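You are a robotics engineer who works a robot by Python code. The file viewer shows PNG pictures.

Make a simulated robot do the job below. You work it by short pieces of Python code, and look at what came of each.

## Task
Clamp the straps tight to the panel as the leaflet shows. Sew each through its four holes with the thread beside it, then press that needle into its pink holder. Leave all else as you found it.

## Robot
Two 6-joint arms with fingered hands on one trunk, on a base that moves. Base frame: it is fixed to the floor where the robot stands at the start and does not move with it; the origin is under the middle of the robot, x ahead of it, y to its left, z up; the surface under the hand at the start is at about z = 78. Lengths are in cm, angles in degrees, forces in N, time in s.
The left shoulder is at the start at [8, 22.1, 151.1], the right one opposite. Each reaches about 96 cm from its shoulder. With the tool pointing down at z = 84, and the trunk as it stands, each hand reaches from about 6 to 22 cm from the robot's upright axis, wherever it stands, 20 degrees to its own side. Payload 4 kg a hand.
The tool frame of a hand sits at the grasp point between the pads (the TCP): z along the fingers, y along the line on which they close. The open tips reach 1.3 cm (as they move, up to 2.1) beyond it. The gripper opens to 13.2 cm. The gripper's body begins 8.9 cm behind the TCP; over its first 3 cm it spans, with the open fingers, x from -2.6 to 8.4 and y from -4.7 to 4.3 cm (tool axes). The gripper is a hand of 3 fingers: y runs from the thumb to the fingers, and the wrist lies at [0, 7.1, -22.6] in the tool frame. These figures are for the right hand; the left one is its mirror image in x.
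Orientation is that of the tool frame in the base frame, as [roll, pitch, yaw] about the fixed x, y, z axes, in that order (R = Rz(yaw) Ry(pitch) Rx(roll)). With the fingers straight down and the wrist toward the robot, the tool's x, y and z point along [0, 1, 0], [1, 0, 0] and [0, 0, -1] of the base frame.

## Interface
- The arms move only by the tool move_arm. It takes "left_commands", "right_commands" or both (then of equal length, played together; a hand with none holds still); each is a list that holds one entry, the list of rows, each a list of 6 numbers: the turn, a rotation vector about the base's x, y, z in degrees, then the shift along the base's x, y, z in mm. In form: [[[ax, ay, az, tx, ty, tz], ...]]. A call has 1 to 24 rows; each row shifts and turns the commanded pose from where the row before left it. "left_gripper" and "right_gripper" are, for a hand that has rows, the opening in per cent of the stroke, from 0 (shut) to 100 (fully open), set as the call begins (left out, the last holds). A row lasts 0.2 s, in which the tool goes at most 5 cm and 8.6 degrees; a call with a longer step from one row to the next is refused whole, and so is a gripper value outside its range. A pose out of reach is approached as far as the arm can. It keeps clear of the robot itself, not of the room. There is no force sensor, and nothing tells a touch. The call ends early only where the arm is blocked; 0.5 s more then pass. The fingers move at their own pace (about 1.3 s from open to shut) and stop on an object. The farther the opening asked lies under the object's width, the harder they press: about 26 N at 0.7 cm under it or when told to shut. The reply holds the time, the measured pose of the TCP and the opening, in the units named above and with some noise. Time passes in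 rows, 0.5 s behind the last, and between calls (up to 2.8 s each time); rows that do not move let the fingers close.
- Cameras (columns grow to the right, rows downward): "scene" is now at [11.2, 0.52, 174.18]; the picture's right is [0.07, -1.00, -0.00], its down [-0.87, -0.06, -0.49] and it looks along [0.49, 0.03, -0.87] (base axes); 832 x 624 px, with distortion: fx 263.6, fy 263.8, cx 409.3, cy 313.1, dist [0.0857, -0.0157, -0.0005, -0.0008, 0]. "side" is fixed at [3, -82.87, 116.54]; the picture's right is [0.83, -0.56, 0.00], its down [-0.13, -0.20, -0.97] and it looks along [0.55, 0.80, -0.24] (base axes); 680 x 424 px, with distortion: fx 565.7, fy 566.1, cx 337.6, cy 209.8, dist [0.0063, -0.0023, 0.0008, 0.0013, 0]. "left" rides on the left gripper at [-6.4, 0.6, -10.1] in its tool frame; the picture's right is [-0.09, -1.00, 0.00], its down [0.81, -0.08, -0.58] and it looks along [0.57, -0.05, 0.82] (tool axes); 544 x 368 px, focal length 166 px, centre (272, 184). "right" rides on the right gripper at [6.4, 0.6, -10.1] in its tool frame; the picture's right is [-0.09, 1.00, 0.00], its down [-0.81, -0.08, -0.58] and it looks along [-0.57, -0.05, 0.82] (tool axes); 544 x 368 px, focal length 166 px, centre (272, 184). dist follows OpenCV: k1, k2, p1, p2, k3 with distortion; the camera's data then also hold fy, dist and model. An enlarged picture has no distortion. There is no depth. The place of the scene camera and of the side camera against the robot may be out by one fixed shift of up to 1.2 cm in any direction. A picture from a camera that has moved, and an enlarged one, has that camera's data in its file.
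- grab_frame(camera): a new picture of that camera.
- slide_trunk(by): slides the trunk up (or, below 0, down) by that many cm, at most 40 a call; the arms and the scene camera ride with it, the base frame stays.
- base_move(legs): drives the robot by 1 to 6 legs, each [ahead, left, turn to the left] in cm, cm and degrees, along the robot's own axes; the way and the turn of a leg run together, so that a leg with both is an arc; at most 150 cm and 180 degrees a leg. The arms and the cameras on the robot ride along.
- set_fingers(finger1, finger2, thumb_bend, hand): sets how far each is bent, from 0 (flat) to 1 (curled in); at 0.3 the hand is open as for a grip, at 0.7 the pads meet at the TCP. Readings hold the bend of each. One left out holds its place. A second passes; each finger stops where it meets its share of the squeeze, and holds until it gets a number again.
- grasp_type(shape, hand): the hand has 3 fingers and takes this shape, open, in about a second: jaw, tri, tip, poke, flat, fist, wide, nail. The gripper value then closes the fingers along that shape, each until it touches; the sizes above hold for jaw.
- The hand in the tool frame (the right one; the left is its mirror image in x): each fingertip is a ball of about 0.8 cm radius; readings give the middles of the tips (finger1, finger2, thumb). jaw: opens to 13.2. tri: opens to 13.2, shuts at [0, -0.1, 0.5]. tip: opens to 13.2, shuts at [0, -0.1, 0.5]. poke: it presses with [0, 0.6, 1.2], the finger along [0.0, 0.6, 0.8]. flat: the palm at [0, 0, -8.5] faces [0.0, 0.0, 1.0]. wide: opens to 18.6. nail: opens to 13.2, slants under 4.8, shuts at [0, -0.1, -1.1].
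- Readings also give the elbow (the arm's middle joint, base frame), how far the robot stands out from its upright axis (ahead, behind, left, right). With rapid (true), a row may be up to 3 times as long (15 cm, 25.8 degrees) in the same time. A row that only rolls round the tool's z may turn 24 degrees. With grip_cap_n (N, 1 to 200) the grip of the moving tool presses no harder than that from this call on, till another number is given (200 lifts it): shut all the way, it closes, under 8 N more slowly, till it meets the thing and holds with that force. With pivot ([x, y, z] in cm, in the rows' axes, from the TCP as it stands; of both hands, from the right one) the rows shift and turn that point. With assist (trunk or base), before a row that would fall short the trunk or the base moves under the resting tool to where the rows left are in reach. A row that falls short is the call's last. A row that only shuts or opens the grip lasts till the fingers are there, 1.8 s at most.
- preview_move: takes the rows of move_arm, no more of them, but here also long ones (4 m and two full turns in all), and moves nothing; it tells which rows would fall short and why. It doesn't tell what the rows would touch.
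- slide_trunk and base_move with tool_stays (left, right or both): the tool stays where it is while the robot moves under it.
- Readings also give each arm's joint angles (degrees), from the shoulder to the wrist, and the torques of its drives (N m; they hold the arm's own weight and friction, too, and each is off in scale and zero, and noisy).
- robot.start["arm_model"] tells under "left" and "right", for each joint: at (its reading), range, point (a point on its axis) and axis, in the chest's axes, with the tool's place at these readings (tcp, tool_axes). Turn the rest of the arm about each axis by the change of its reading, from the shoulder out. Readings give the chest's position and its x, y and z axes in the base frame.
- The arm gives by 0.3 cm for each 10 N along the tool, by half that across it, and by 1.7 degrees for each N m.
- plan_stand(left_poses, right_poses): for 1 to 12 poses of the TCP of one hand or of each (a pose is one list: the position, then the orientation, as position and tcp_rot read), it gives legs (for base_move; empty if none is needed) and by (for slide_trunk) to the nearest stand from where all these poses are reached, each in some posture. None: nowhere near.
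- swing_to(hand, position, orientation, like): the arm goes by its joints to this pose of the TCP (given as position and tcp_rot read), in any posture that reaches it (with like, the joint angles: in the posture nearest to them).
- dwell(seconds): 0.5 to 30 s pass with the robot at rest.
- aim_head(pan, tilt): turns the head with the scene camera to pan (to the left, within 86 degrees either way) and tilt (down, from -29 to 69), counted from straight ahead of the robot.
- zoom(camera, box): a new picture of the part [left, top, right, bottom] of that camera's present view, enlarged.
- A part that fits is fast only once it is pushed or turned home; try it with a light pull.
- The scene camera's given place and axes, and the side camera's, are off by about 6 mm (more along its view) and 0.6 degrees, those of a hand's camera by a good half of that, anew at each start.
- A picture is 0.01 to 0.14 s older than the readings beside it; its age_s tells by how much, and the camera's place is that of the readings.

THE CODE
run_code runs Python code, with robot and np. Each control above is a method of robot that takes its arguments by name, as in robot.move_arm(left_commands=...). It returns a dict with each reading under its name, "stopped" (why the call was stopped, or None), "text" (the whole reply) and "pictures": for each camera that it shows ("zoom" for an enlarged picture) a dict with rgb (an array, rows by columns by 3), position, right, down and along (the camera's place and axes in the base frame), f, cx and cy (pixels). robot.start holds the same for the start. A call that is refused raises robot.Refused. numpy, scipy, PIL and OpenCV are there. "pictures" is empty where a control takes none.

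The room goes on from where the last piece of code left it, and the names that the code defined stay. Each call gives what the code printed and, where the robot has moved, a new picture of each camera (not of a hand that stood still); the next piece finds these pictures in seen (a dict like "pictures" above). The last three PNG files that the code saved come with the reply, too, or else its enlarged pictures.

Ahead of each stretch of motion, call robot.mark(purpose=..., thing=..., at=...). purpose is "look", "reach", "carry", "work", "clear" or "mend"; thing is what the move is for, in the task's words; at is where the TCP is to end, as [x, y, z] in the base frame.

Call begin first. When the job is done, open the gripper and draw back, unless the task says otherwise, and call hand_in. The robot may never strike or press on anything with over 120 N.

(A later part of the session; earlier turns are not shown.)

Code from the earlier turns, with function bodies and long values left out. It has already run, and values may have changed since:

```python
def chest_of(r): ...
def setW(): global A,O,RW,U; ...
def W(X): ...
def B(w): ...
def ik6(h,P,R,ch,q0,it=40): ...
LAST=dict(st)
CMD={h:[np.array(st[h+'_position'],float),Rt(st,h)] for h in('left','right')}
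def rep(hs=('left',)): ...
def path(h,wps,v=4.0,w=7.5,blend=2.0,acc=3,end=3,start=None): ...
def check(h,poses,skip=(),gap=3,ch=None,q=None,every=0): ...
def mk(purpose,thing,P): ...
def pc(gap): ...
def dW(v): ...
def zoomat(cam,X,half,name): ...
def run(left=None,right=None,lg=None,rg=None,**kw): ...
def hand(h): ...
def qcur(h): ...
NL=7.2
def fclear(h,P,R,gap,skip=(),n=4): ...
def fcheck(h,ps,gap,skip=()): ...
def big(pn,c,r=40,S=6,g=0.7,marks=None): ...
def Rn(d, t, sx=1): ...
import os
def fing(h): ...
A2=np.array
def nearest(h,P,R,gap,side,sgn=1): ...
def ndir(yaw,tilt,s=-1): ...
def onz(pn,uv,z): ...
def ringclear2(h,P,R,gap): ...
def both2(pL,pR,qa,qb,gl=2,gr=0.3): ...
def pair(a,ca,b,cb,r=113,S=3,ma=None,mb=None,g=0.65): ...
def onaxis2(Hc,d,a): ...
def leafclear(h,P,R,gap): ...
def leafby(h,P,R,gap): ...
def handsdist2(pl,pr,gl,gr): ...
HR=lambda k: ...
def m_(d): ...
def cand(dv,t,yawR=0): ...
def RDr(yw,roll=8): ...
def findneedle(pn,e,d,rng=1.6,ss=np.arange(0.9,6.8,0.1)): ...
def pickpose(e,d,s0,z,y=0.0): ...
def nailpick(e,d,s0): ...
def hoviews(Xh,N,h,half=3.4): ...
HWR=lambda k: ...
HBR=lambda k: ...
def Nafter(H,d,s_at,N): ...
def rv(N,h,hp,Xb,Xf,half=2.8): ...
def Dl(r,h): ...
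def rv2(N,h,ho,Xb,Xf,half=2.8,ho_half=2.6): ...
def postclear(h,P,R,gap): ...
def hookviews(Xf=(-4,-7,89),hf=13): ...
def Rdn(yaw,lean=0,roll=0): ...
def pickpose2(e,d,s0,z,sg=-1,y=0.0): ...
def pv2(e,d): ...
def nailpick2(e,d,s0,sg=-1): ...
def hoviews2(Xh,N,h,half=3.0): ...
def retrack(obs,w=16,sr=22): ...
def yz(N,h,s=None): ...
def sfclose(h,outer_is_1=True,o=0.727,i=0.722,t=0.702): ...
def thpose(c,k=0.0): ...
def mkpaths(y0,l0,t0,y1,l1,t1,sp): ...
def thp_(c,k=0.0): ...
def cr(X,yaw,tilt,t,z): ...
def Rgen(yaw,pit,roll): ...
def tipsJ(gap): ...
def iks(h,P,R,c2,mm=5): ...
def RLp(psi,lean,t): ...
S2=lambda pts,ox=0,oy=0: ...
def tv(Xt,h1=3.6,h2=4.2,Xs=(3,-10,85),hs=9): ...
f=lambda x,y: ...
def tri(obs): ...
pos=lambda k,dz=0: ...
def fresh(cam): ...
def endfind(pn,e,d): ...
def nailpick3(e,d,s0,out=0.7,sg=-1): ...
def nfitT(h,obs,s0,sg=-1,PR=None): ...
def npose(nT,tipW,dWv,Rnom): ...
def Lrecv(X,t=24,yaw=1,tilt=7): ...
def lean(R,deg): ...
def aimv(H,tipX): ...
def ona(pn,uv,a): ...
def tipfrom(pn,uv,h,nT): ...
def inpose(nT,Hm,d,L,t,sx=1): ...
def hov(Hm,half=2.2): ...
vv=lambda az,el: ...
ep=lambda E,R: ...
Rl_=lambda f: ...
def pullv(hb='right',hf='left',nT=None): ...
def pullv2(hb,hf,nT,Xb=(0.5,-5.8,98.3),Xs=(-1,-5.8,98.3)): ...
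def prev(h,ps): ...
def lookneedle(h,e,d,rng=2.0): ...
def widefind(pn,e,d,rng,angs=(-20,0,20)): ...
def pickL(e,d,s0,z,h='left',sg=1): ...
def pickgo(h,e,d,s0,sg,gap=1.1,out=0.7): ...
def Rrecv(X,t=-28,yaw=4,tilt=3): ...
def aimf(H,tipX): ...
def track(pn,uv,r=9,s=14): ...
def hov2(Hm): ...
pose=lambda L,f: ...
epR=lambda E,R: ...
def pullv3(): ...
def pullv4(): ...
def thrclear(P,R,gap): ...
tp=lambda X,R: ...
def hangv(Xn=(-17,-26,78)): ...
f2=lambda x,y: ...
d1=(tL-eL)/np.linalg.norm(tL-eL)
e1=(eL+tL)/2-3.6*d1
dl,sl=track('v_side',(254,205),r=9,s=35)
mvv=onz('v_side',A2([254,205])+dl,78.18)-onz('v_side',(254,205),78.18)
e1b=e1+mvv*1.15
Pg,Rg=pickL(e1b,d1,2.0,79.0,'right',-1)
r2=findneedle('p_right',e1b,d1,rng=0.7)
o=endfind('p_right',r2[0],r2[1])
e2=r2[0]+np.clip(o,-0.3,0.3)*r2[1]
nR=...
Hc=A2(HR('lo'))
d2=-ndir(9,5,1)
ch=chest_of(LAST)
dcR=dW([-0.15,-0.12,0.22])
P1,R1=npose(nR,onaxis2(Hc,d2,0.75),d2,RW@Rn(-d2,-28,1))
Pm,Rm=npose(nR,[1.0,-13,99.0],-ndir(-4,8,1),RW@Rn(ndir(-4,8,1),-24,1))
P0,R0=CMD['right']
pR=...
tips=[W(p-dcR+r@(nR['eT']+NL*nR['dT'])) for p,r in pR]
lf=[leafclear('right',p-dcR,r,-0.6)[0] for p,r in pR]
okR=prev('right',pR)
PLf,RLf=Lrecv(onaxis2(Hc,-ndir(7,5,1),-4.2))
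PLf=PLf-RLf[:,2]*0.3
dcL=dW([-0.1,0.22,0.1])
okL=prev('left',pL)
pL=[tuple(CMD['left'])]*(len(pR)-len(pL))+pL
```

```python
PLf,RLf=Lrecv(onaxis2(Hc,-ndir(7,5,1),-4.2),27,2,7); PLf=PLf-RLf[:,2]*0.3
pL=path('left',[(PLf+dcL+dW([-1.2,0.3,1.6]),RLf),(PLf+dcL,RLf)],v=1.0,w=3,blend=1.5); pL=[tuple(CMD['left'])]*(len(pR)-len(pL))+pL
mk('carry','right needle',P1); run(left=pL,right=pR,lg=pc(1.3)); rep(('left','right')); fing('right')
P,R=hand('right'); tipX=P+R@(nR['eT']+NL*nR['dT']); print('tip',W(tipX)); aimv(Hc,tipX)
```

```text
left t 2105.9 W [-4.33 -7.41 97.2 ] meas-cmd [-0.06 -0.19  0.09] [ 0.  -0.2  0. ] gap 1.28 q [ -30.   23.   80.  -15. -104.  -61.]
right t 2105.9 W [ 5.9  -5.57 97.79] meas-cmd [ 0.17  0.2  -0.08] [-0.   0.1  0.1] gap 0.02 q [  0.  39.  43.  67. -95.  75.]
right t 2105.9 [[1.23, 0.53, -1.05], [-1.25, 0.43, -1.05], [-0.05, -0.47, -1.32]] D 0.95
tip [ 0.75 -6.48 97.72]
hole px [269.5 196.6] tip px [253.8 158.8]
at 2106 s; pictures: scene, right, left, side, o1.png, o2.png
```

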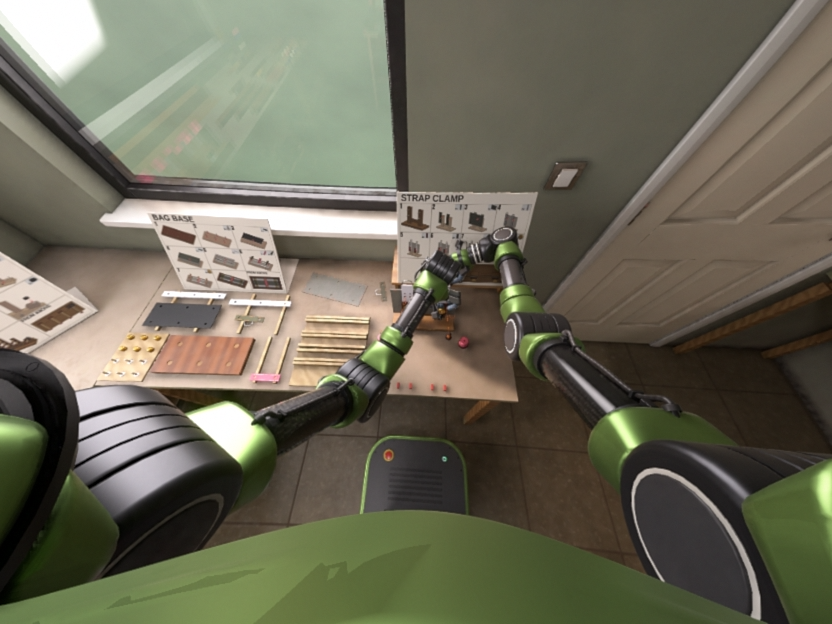

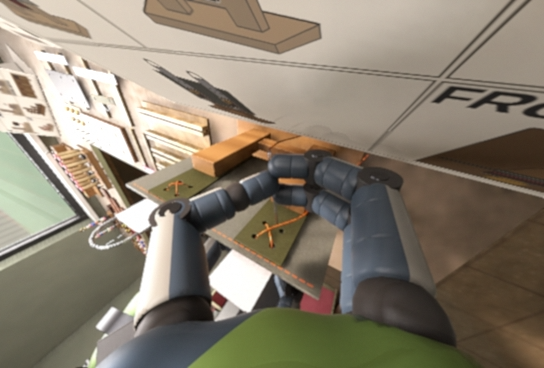

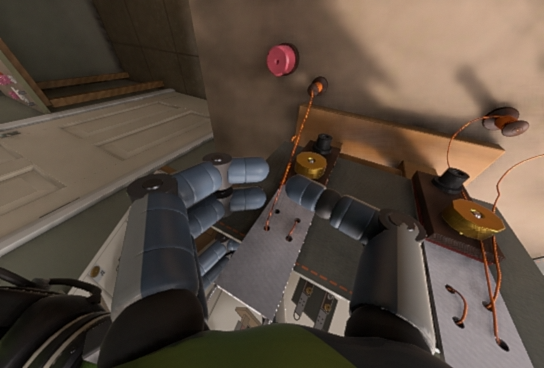

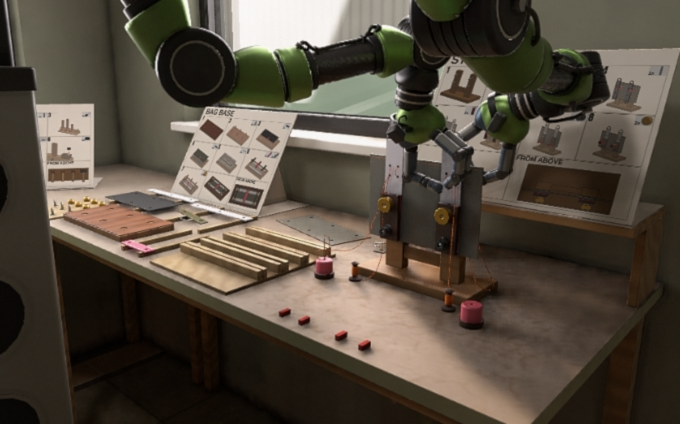

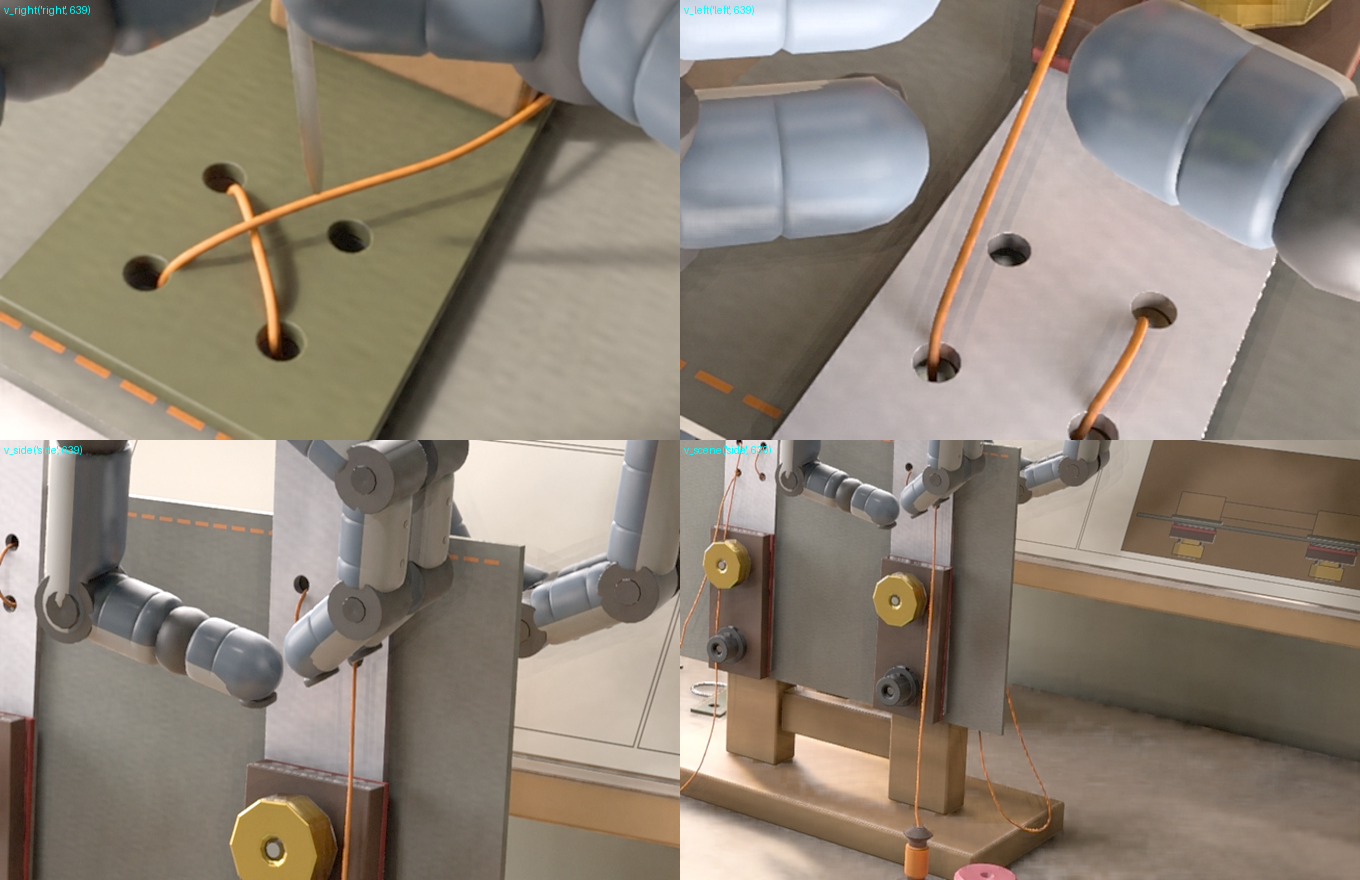

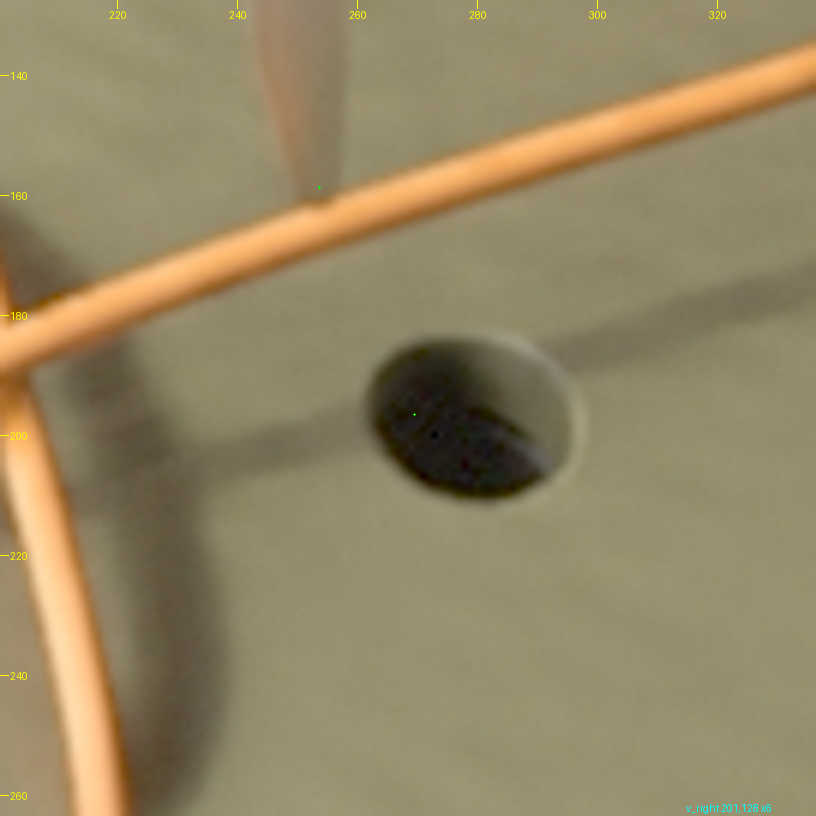

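```python
fL=lambda x,y:((x-680)*0.8,y*368/440)
HfL=ona('v_left',fL(1009,249),-0.95); print('front mouth',HfL)
for a_ in(-1.4,-1.55,-1.7,-1.85):
    pts=np.array([ona('v_left',fL(*p),a_) for p in((945,305),(960,262),(982,205),(1005,152))]); o_=np.argsort(pts[:,2]); du=np.interp(HfL[2]-0.05,pts[o_,2],pts[o_,1])-HfL[1]; print(a_,'du by L cam %.2f'%du,'by side %.2f'%((0.27+0.49*(a_+0.95))/0.87))
Hs=ona('v_right',(279.5,197),-0.2); tT,tW=tipfrom('v_right',(253.7,162),'right',nR); print(Hs,tT,tW)
tgt=onaxis2(Hs,d2,-0.33); mv=tgt-tW; print(mv)
P,R=CMD['right']; lat=mv-d2*(mv@d2)
pR=[(P+dW(lat*a_+d2*(mv@d2)*b_+[0,0,dz]),R) for a_,b_,dz in((0.6,0.15,-0.05),(1,0.45,-0.05),(1,0.75,0),(1,1,0))]
mk('work','right needle',pR[-1][0]); run(right=pR); rep(('right',)); fing('right')
P,R=hand('right'); tipX=P+R@tT; print('tip',W(tipX),'target',tgt); aimv(Hc,tipX)
```

```text
front mouth [-0.95 -6.84 97.45]
-1.4 du by L cam -0.44 by side 0.06
-1.55 du by L cam -0.42 by side -0.03
-1.7 du by L cam -0.39 by side -0.11
-1.85 du by L cam -0.36 by side -0.20
[-0.2  -6.89 97.4 ] [-5.26 -0.15 -0.37] [ 0.68 -6.49 97.72]
[-1.01 -0.42 -0.33]
right t 2107.1 W [ 4.73 -5.97 97.41] meas-cmd [ 0.01  0.23 -0.13] [-0.   0.3  0.3] gap 0.02 q [  1.  37.  47.  67. -96.  76.]
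right t 2107.1 [[1.19, 0.47, -0.99], [-1.16, 0.5, -0.97], [-0.05, -0.47, -1.32]] D 0.95
tip [-0.44 -6.91 97.38] target [-0.33 -6.91 97.39]
hole px [269.8 197.9] tip px [280.7 208.8]
at 2107 s; pictures: scene, right, side, o1.png, o2.png
```

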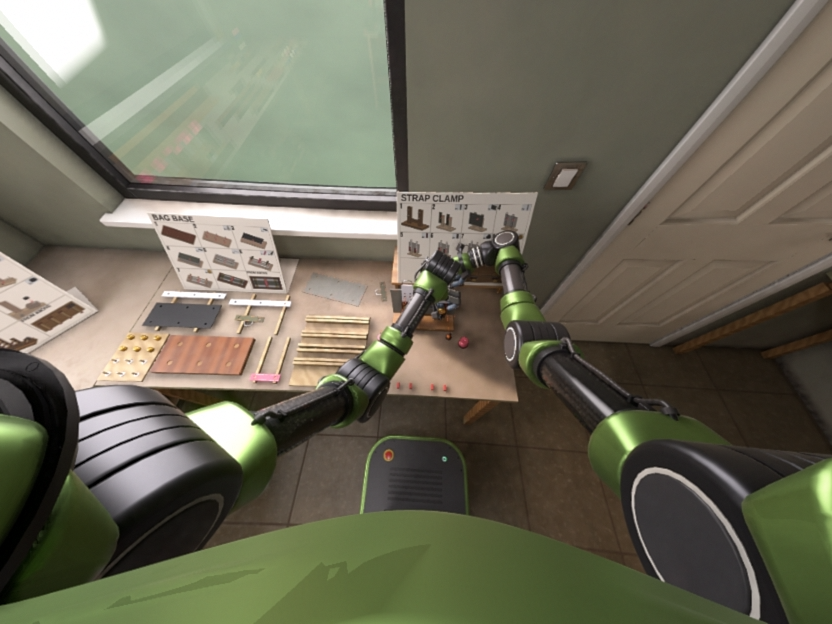

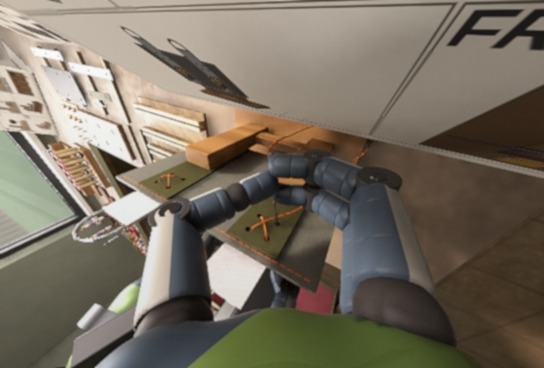

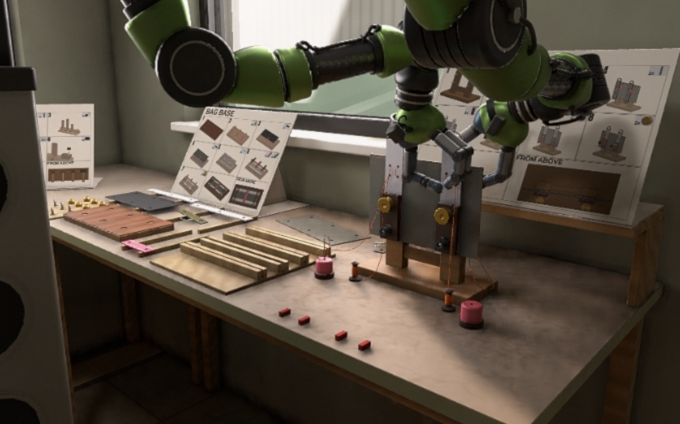

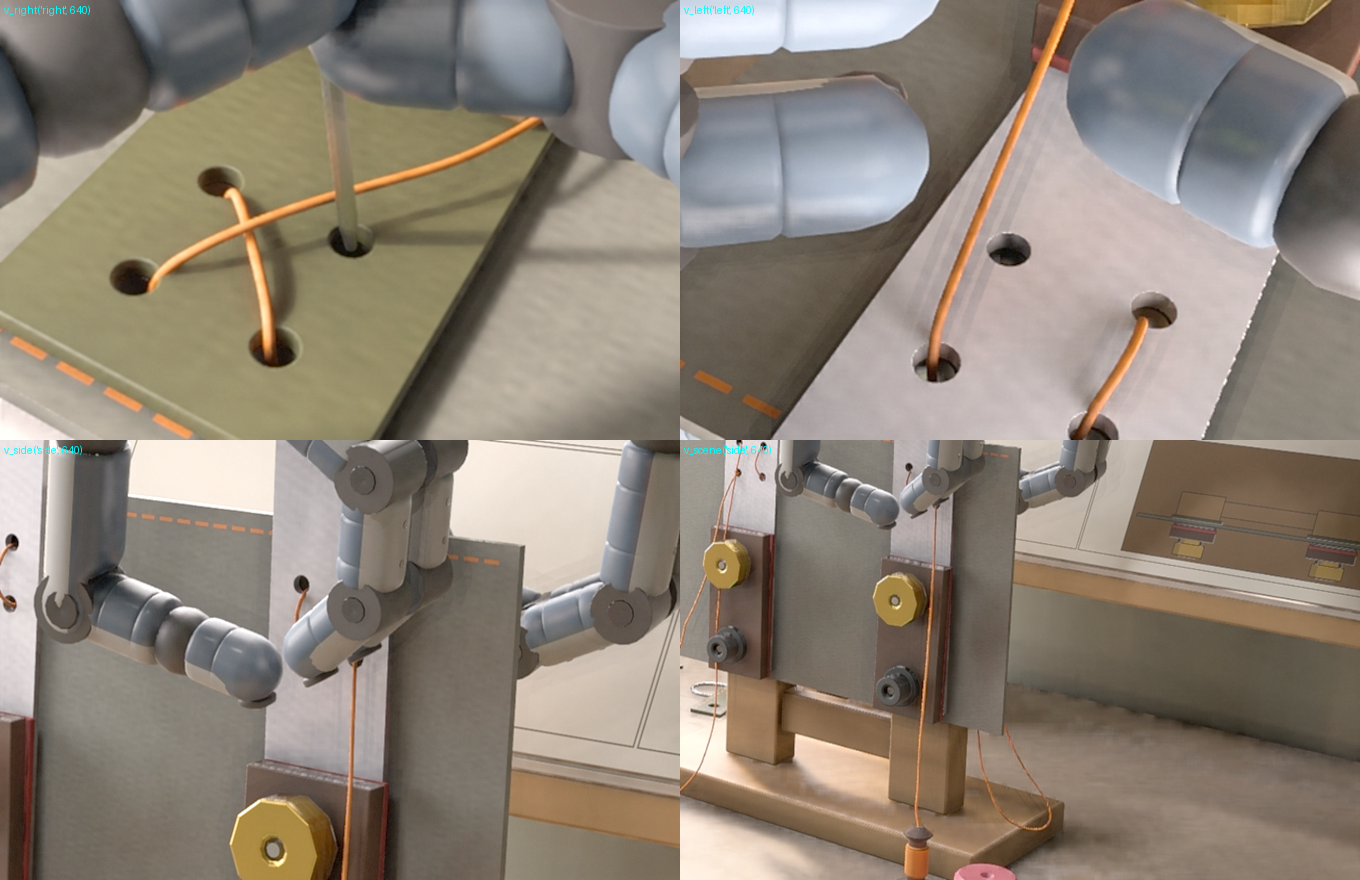

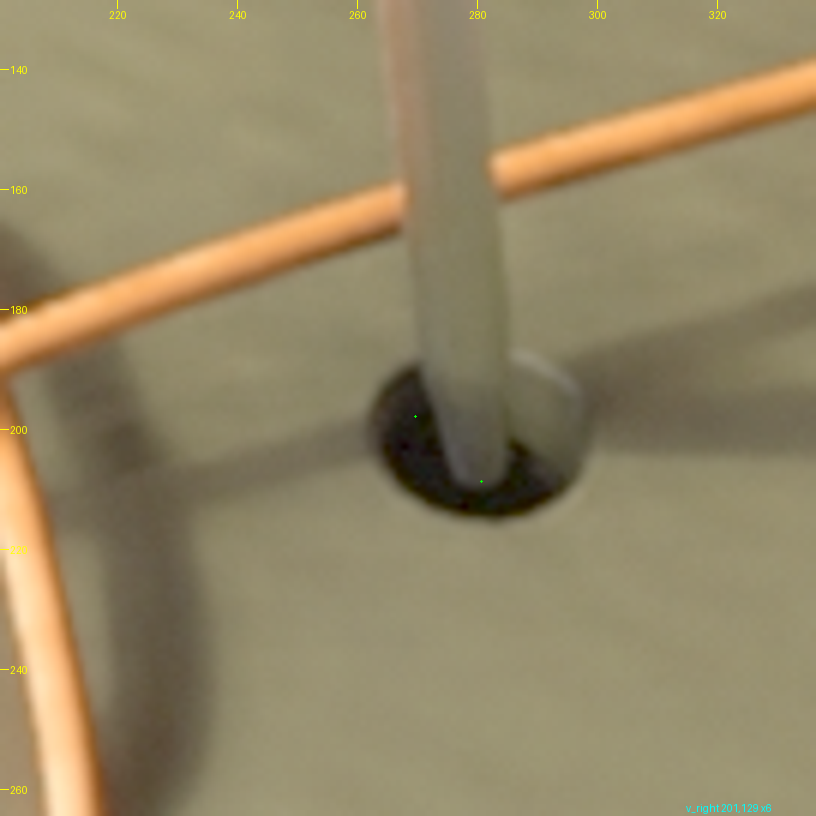

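```python
Pl,Rl=hand('left'); dcL=CMD['left'][0]-Pl; Rc_=CMD['left'][1]; print(LAST['left_fingertips'],W(Pl+Rl@A2(LAST['left_fingertips'][0])),W(Pl+Rl@A2(LAST['left_fingertips'][1])))
gS=0.9; Fi=A2([1.2,gS/2+0.8,-1.08])
ball=lambda X:(B(X)-Rl@Fi+dcL*0.8,Rc_)
wps=[ball([-2.9,-8.45,96.9]),ball([-2.1,-8.4,96.1]),ball([-2.08,-7.35,96.1])]
for p,r in wps: p=p-dcL*0.8; print(W(p).round(2),nearest('left',p,Rl,gS,-1,-1),ringclear2('left',p,Rl,gS)[1],[c for c in fclear('left',p,Rl,gS,n=8) if c[1] not in('sR','pan','gR')][:3])
pL=path('left',wps,v=0.6,w=3,blend=0.4,acc=2,end=3); print(len(pL))
```

```text
[[-1.21, 1.3, -1.11], [1.19, 1.42, -1.11], [-0.03, -1.51, -1.19]] [-5.71 -8.1  98.58] [-3.33 -8.13 98.93]
[-3.92 -7.86 95.23] (1.07, 'hub') (0.28, 'box') [(1.0, 'nutR', 'thumb'), (1.5, 'redR', 'thumb'), (2.6, 'postR', 'fing')]
[-3.12 -7.81 94.43] (0.27, 'hub') (0.1, 'box') [(0.2, 'nutR', 'thumb'), (0.5, 'redR', 'thumb'), (1.5, 'postR', 'fing')]
[-3.1  -6.76 94.43] (0.25, 'hub') (0.71, 'palm') [(0.2, 'nutR', 'thumb'), (0.4, 'redR', 'thumb'), (1.5, 'postR', 'fing')]
9
at 2107 s; pictures: none, as the robot has not moved
```

```python
wps=[ball([-2.05,-8.3,98.8]),ball([-1.98,-7.25,98.75])]
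for p,r in wps: p=p-dcL*0.8; print(W(p).round(2),nearest('left',p,Rl,gS,-1,-1),ringclear2('left',p,Rl,gS)[1],[c for c in fclear('left',p,Rl,gS,n=8) if c[1] not in('sR','pan','gR')][:2]); assert nearest('left',p,Rl,gS,-1,-1)[0]>0.1 and ringclear2('left',p,Rl,gS)[1][0]>0.3
pL=path('left',wps,v=0.5,w=3,blend=0.3,acc=2,end=3); mk('work','right thread',wps[-1][0]); run(left=pL,lg=pc(gS)); rep(('left',)); Pl,Rl=hand('left'); print('ball',W(Pl+Rl@A2(LAST['left_fingertips'][1])))
Hm=A2([-0.58,-6.95,97.37]); hov(Hm)
```

```text
[-3.07 -7.71 97.13] (0.22, 'hub') (0.83, 'fing') [(2.6, 'redR', 'thumb'), (2.8, 'sL', 'palm')]
[-3.   -6.66 97.08] (0.15, 'hub') (0.62, 'fing') [(1.9, 'sL', 'palm'), (2.6, 'redR', 'thumb')]
left t 2108.6 W [-2.96 -6.65 97.04] meas-cmd [-0.01 -0.14 -0.  ] [ 0.  -0.2  0.1] gap 0.88 q [ -28.   24.   78.  -15. -102.  -62.]
ball [-2.02 -7.29 98.62]
at 2109 s; pictures: scene, left, side, o1.png
```

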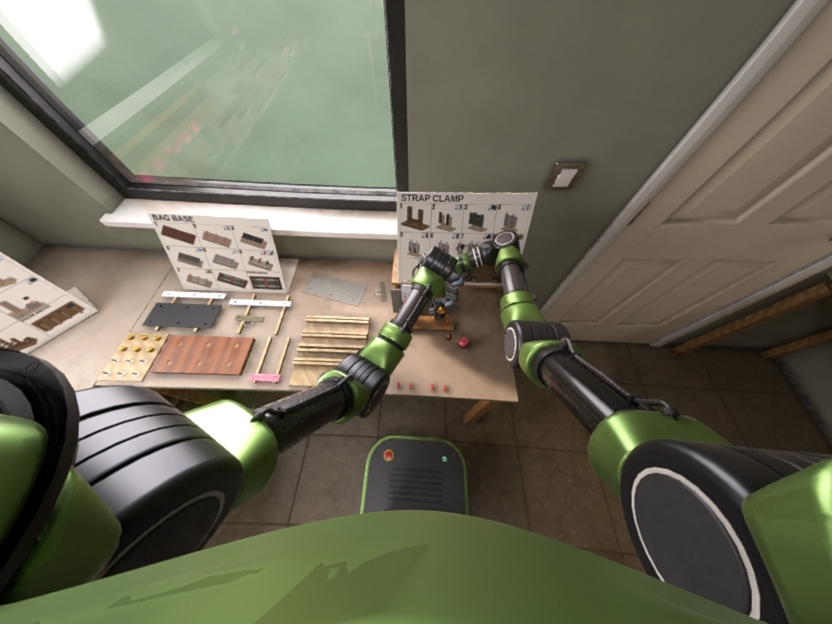

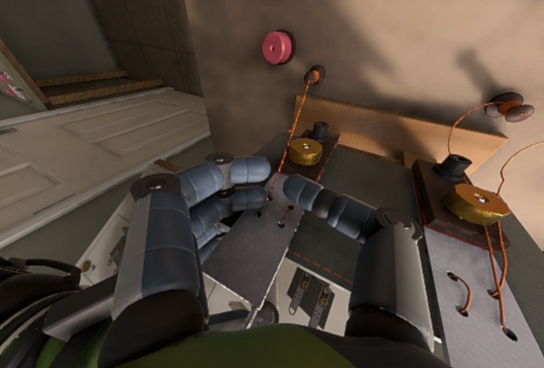

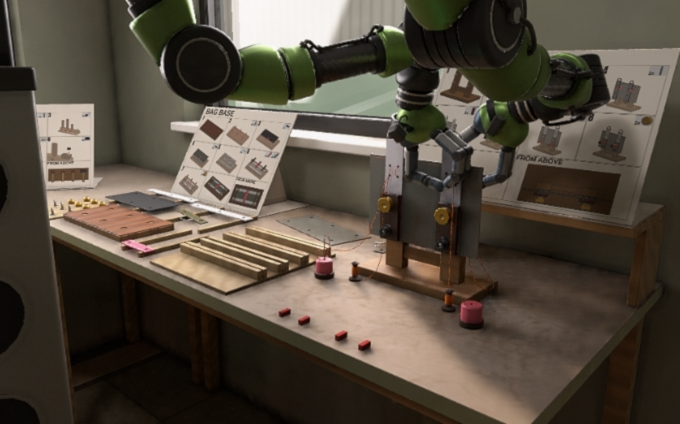

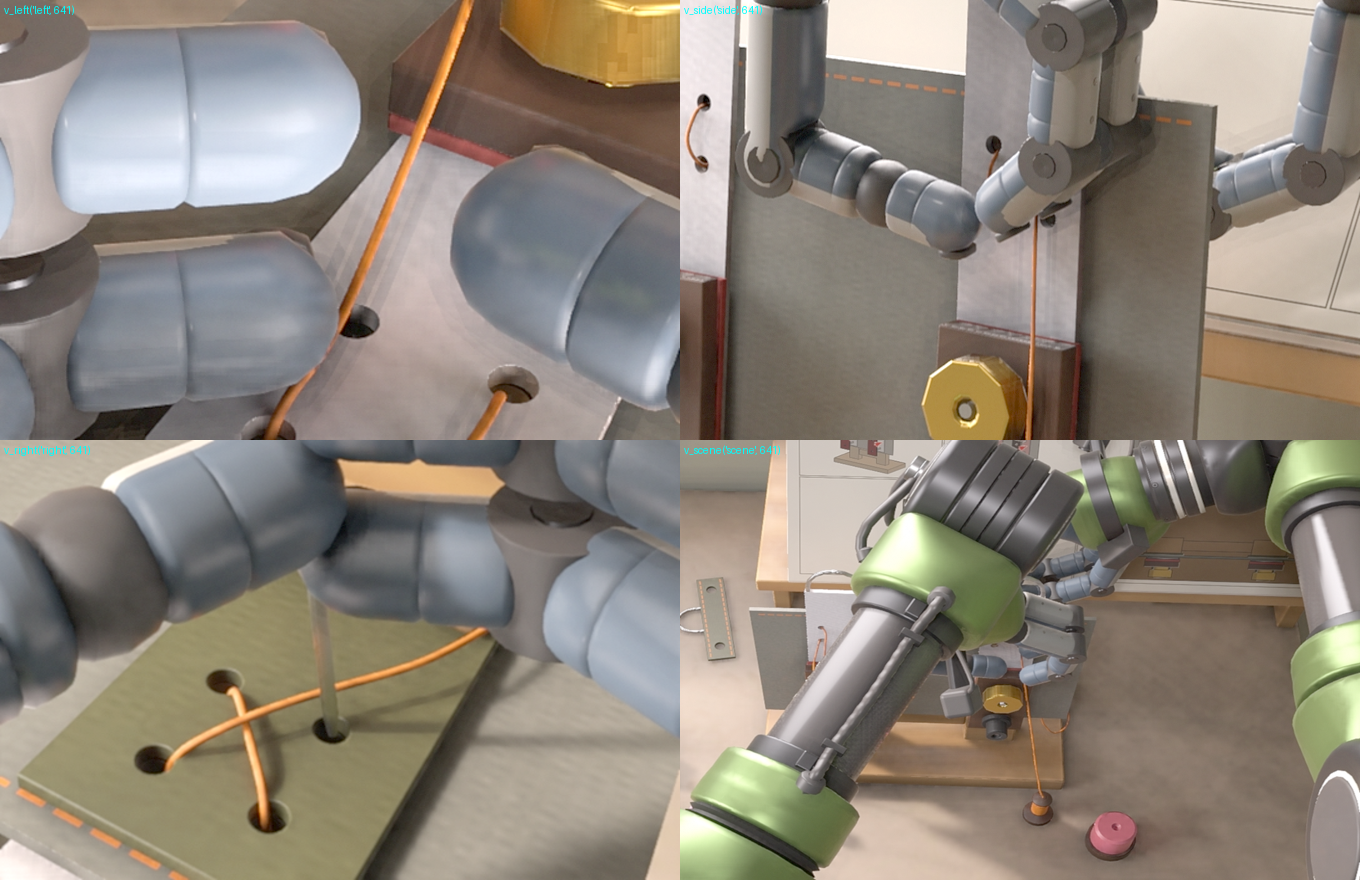

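```python
HfL=ona('v_left',f2(358.5,322),-0.95); print('front mouth',HfL)
for a_ in(-1.3,-1.45,-1.6,-1.75,-1.9):
    pts=np.array([ona('v_left',f2(*p),a_) for p in((345,311),(361,274),(376,238),(410,160))]); o_=np.argsort(pts[:,2]); du=np.interp(HfL[2]-0.05,pts[o_,2],pts[o_,1])-HfL[1]; print(a_,'du by L cam %.2f'%du,'by side %.2f'%((0.41+0.49*(a_+0.95))/0.87),pts[:,2].round(1))
Ph,Rh_=hand('right'); nR={'eT':tT-NL*nR['dT'],'dT':nR['dT']}; print('dir now',RW.T@Rh_@nR['dT'],'tip',W(Ph+Rh_@tT))
Hm=onaxis2(A2([-0.2,-6.89,97.4]),d2,-0.58); print(Hm)
for yw_ in(8,10,13):
    d3=-ndir(yw_,3.5,1)
    for L in np.arange(2.2,3.4,0.03):
        P2,R2=inpose(nR,Hm,d3,L,-28)
        if nearest('right',P2,R2,-0.55,1,-1)[0]<0.08: break
    print(yw_,'L',round(L,2),nearest('right',P2,R2,-0.55,1,-1),ringclear2('right',P2,R2,-0.55)[1],W(P2).round(2),handsdist2(hand('left'),(P2,R2),0.9,-0.5))
```

```text
front mouth [-0.95 -6.76 97.42]
-1.3 du by L cam -0.12 by side 0.27 [97.6 97.1 96.5 95. ]
-1.45 du by L cam -0.09 by side 0.19 [97.8 97.2 96.6 95.1]
-1.6 du by L cam -0.06 by side 0.11 [97.9 97.3 96.7 95.3]
-1.75 du by L cam -0.03 by side 0.02 [98.  97.5 96.9 95.5]
-1.9 du by L cam 0.01 by side -0.06 [98.2 97.6 97.  95.7]
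dir now [-0.98 -0.16 -0.08] tip [-0.44 -6.92 97.35]
[-0.58 -6.95 97.37]
8 L 2.92 (0.06, 'fing') (0.6, 'thumb') [ 1.75 -6.56 97.1 ] (1.27, 'fing', 'fing')
10 L 2.95 (0.06, 'fing') (0.47, 'thumb') [ 1.71 -6.48 97.1 ] (1.26, 'fing', 'fing')
13 L 2.98 (0.07, 'fing') (0.29, 'thumb') [ 1.65 -6.37 97.1 ] (1.26, 'fing', 'fing')
at 2109 s; pictures: none, as the robot has not moved
```

```python
dcR=CMD['right'][0]-Ph; dRR=CMD['right'][1]@Rh_.T; Hm=A2([-0.58,-6.92,97.37]); L=2.9; d3=-ndir(9,3.5,1)
wp=[inpose(nR,Hm,-ndir(y_,t_,1),l_,-28) for y_,t_,l_ in((10,4.8,0.1),(11.5,4.5,0.5),(12.5,4.2,1.0),(12.5,4,1.55),(11.8,3.8,2.1),(10.5,3.6,2.55),(9.4,3.5,2.8),(9,3.5,L))]
print([nearest('right',p,r,-0.55,1,-1)[0] for p,r in wp],[ringclear2('right',p,r,-0.55)[1][0] for p,r in wp])
pR=[(p+dcR,dRR@r) for p,r in wp]
mk('work','right needle',pR[-1][0]); run(right=pR); rep(('right',)); fing('right'); zoomat('left',B([-2.2,Hm[1],Hm[2]]),2.2,'a_left'); os.remove('a_left.png')
Pl,Rl=hand('left'); dcL=dW([-0.05,0.05,0.05]); dRL=CMD['left'][1]@Rl.T
for aL in np.arange(-3.6,-2.9,0.03):
    PLf,RLf=Lrecv(onaxis2(HfL+[0,-0.08,-0.03],d3,aL),27,2,7)
    if min(nearest('left',PLf,RLf,g,-1,-1)[0] for g in(0.9,-0.55))<0.08: break
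print('aL',aL,W(PLf),W(Pl),nearest('left',PLf,RLf,0.9,-1,-1),ringclear2('left',PLf,RLf,0.9)[1])
P0=CMD['left'][0]; D_=RW.T@(PLf+dcL-P0); pL=[(P0+dW(D_*[f,f,g]),dRL@RLf) for f,g in((0.3,0),(0.7,0.2),(0.95,0.7),(1,1))]
mk('reach','right needle',pL[-1][0]); run(left=pL); rep(('left',)); hov(Hm); pair('a_left',(272,184),'v_left',(272,184),r=170,S=2)
```

```text
[2.85, 2.46, 1.98, 1.45, 0.91, 0.46, 0.2, 0.1] [2.99, 2.69, 2.18, 1.66, 1.17, 0.82, 0.65, 0.57]
right t 2110.6 W [ 1.77 -6.47 97.21] meas-cmd [ 0.04  0.21 -0.06] [-0.1  0.4  0.3] gap 0.02 q [  1.  31.  58.  67. -98.  81.]
right t 2110.6 [[1.19, 0.47, -0.99], [-1.16, 0.5, -0.97], [-0.05, -0.47, -1.32]] D 0.95
aL -3.030000000000004 [-2.97 -7.55 96.84] [-2.99 -6.63 97.06] (0.11, 'hub') (0.68, 'fing')
left t 2111.6 W [-2.87 -7.74 96.94] meas-cmd [ 0.15 -0.24  0.05] [ 0.1 -0.4  0. ] gap 0.88 q [ -29.   25.   76.  -15. -102.  -61.]
at 2112 s; pictures: scene, right, left, side, o1.png, o2.png
```

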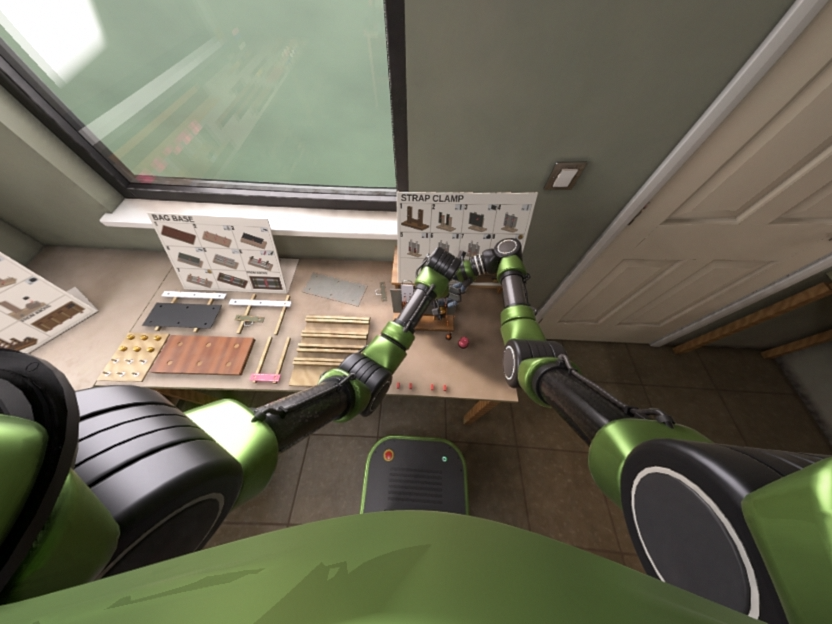

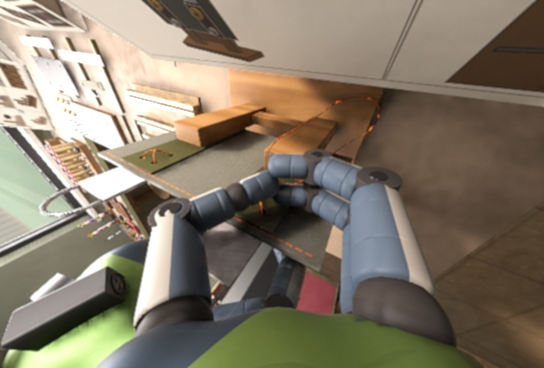

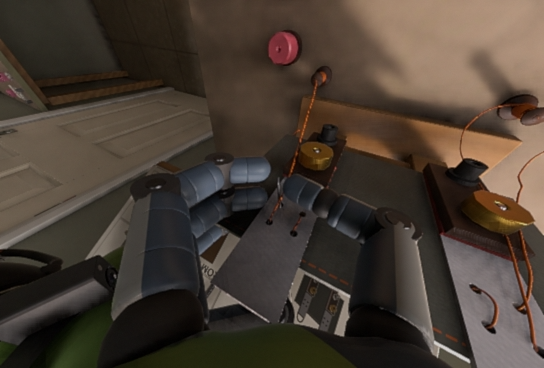

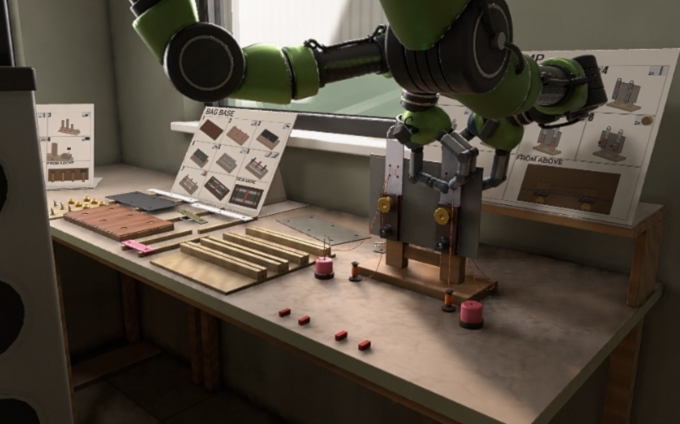

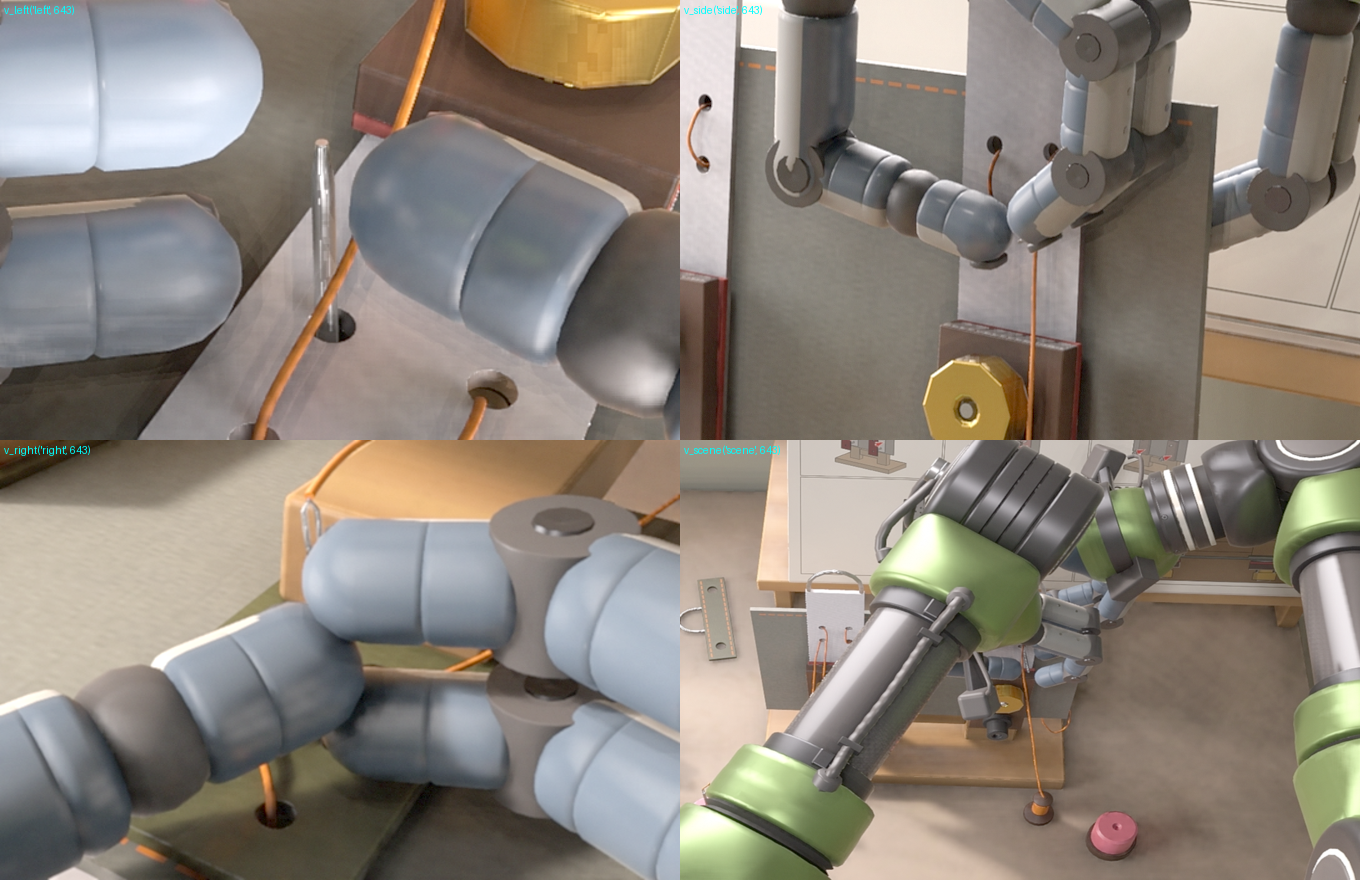

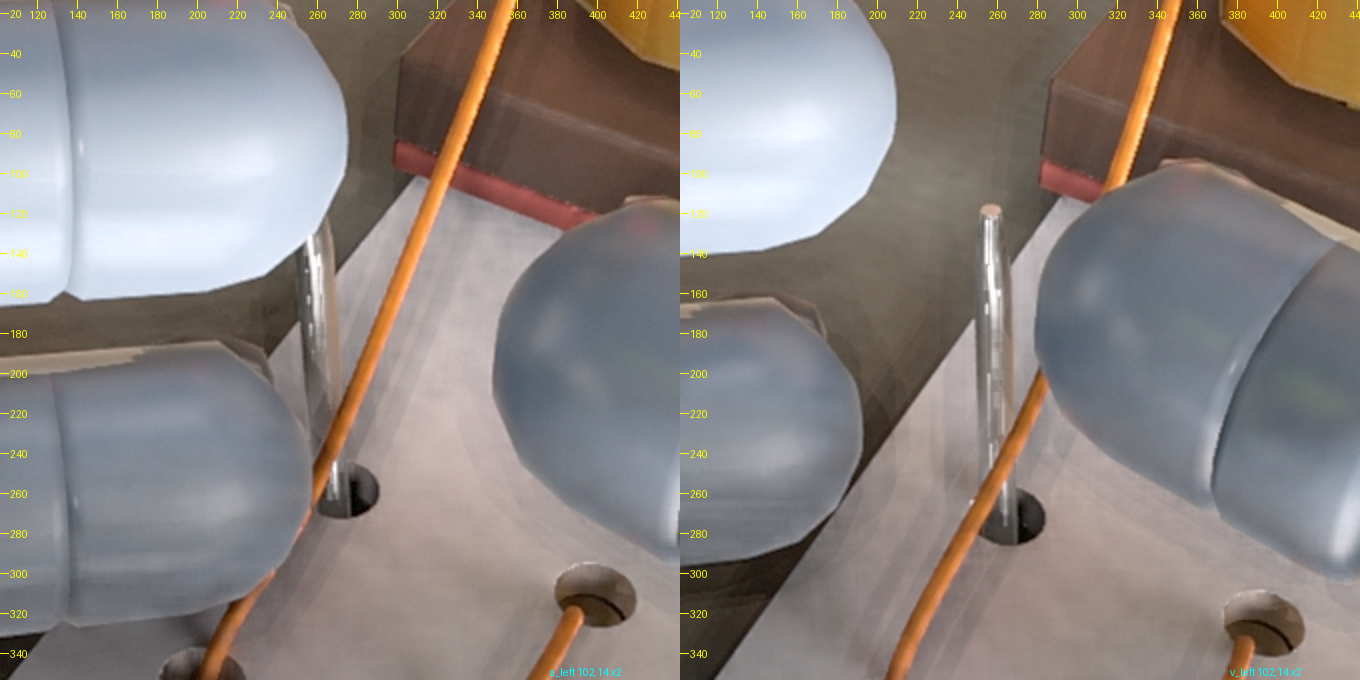

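```python
Pl,Rl=hand('left'); Ph,Rh_=hand('right'); tipR=W(Ph+Rh_@(nR['eT']+NL*nR['dT'])); dn=RW.T@Rh_@nR['dT']; print('tip by R',tipR,dn)
tL=ona('v_left',(256.5,118),tipR[0]); hL=ona('v_left',(266,271.5),-0.95); mL=ona('v_left',(260.5,270),-0.95); print(tL,mL,hL)
tT_,mT_=Rl.T@(B(tL)-Pl),Rl.T@(B(mL)-Pl); m2=Rl.T@(B(onaxis2(mL,dn,tipR[0]))-Pl); print('in L',tT_,mT_,'by direction',m2,nearest('left',Pl,Rl,-0.55,-1,-1))
tT_=(tT_+m2)/2; c0=tT_+(mT_-tT_)*(0.5-tT_[0])/(mT_[0]-tT_[0]); err=A2([-0.03,c0[1]+0.13,c0[2]+0.53]); print('err',err); assert np.linalg.norm(err)<0.5
P,R=CMD['left']; mk('reach','right needle',P+R@err)
if np.linalg.norm(err)>0.12: run(left=[(P+R@err*f,R) for f in(0.6,1.0)])
zoomat('left',B([-2.6,Hm[1],Hm[2]+0.3]),2.2,'a_left'); os.remove('a_left.png'); P2_,R2_=hand('left'); print('moved',R2_.T@(P2_-Pl))
run(left=[tuple(CMD['left'])],lg=0,grip_cap_n=5); fing('left'); fing('right'); rep(('left','right')); hov(Hm); pair('a_left',(272,184),'v_left',(272,184),r=170,S=2)
```

```text
tip by R [-3.44 -7.4  97.18] [-0.99 -0.16 -0.06]
[-3.44 -7.26 97.59] [-0.95 -6.92 97.62] [-0.95 -6.84 97.61]
in L [-0.45 -0.1  -0.84] [ 2.03 -0.46 -0.7 ] by direction [-0.47 -0.11 -0.7 ] (-0.01, 'hub')
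err [-0.03 -0.11 -0.21]
moved [-0.12 -0.17 -0.3 ]
left t 2113.2 [[-1.21, 0.53, -1.24], [1.2, 0.49, -1.1], [-0.03, -0.55, -1.27]] D 1.06
right t 2113.2 [[1.19, 0.47, -0.99], [-1.16, 0.5, -0.97], [-0.05, -0.47, -1.32]] D 0.95
left t 2113.2 W [-3.05 -7.51 97.11] meas-cmd [ 0.02 -0.2   0.08] [ 0.1 -0.4  0. ] gap 0.01 q [ -29.   25.   77.  -15. -102.  -61.]
right t 2113.2 W [ 1.76 -6.45 97.19] meas-cmd [ 0.04  0.22 -0.08] [-0.1  0.4  0.3] gap 0.02 q [  1.  31.  58.  67. -98.  81.]
at 2113 s; pictures: scene, left, side, o1.png, o2.png
```

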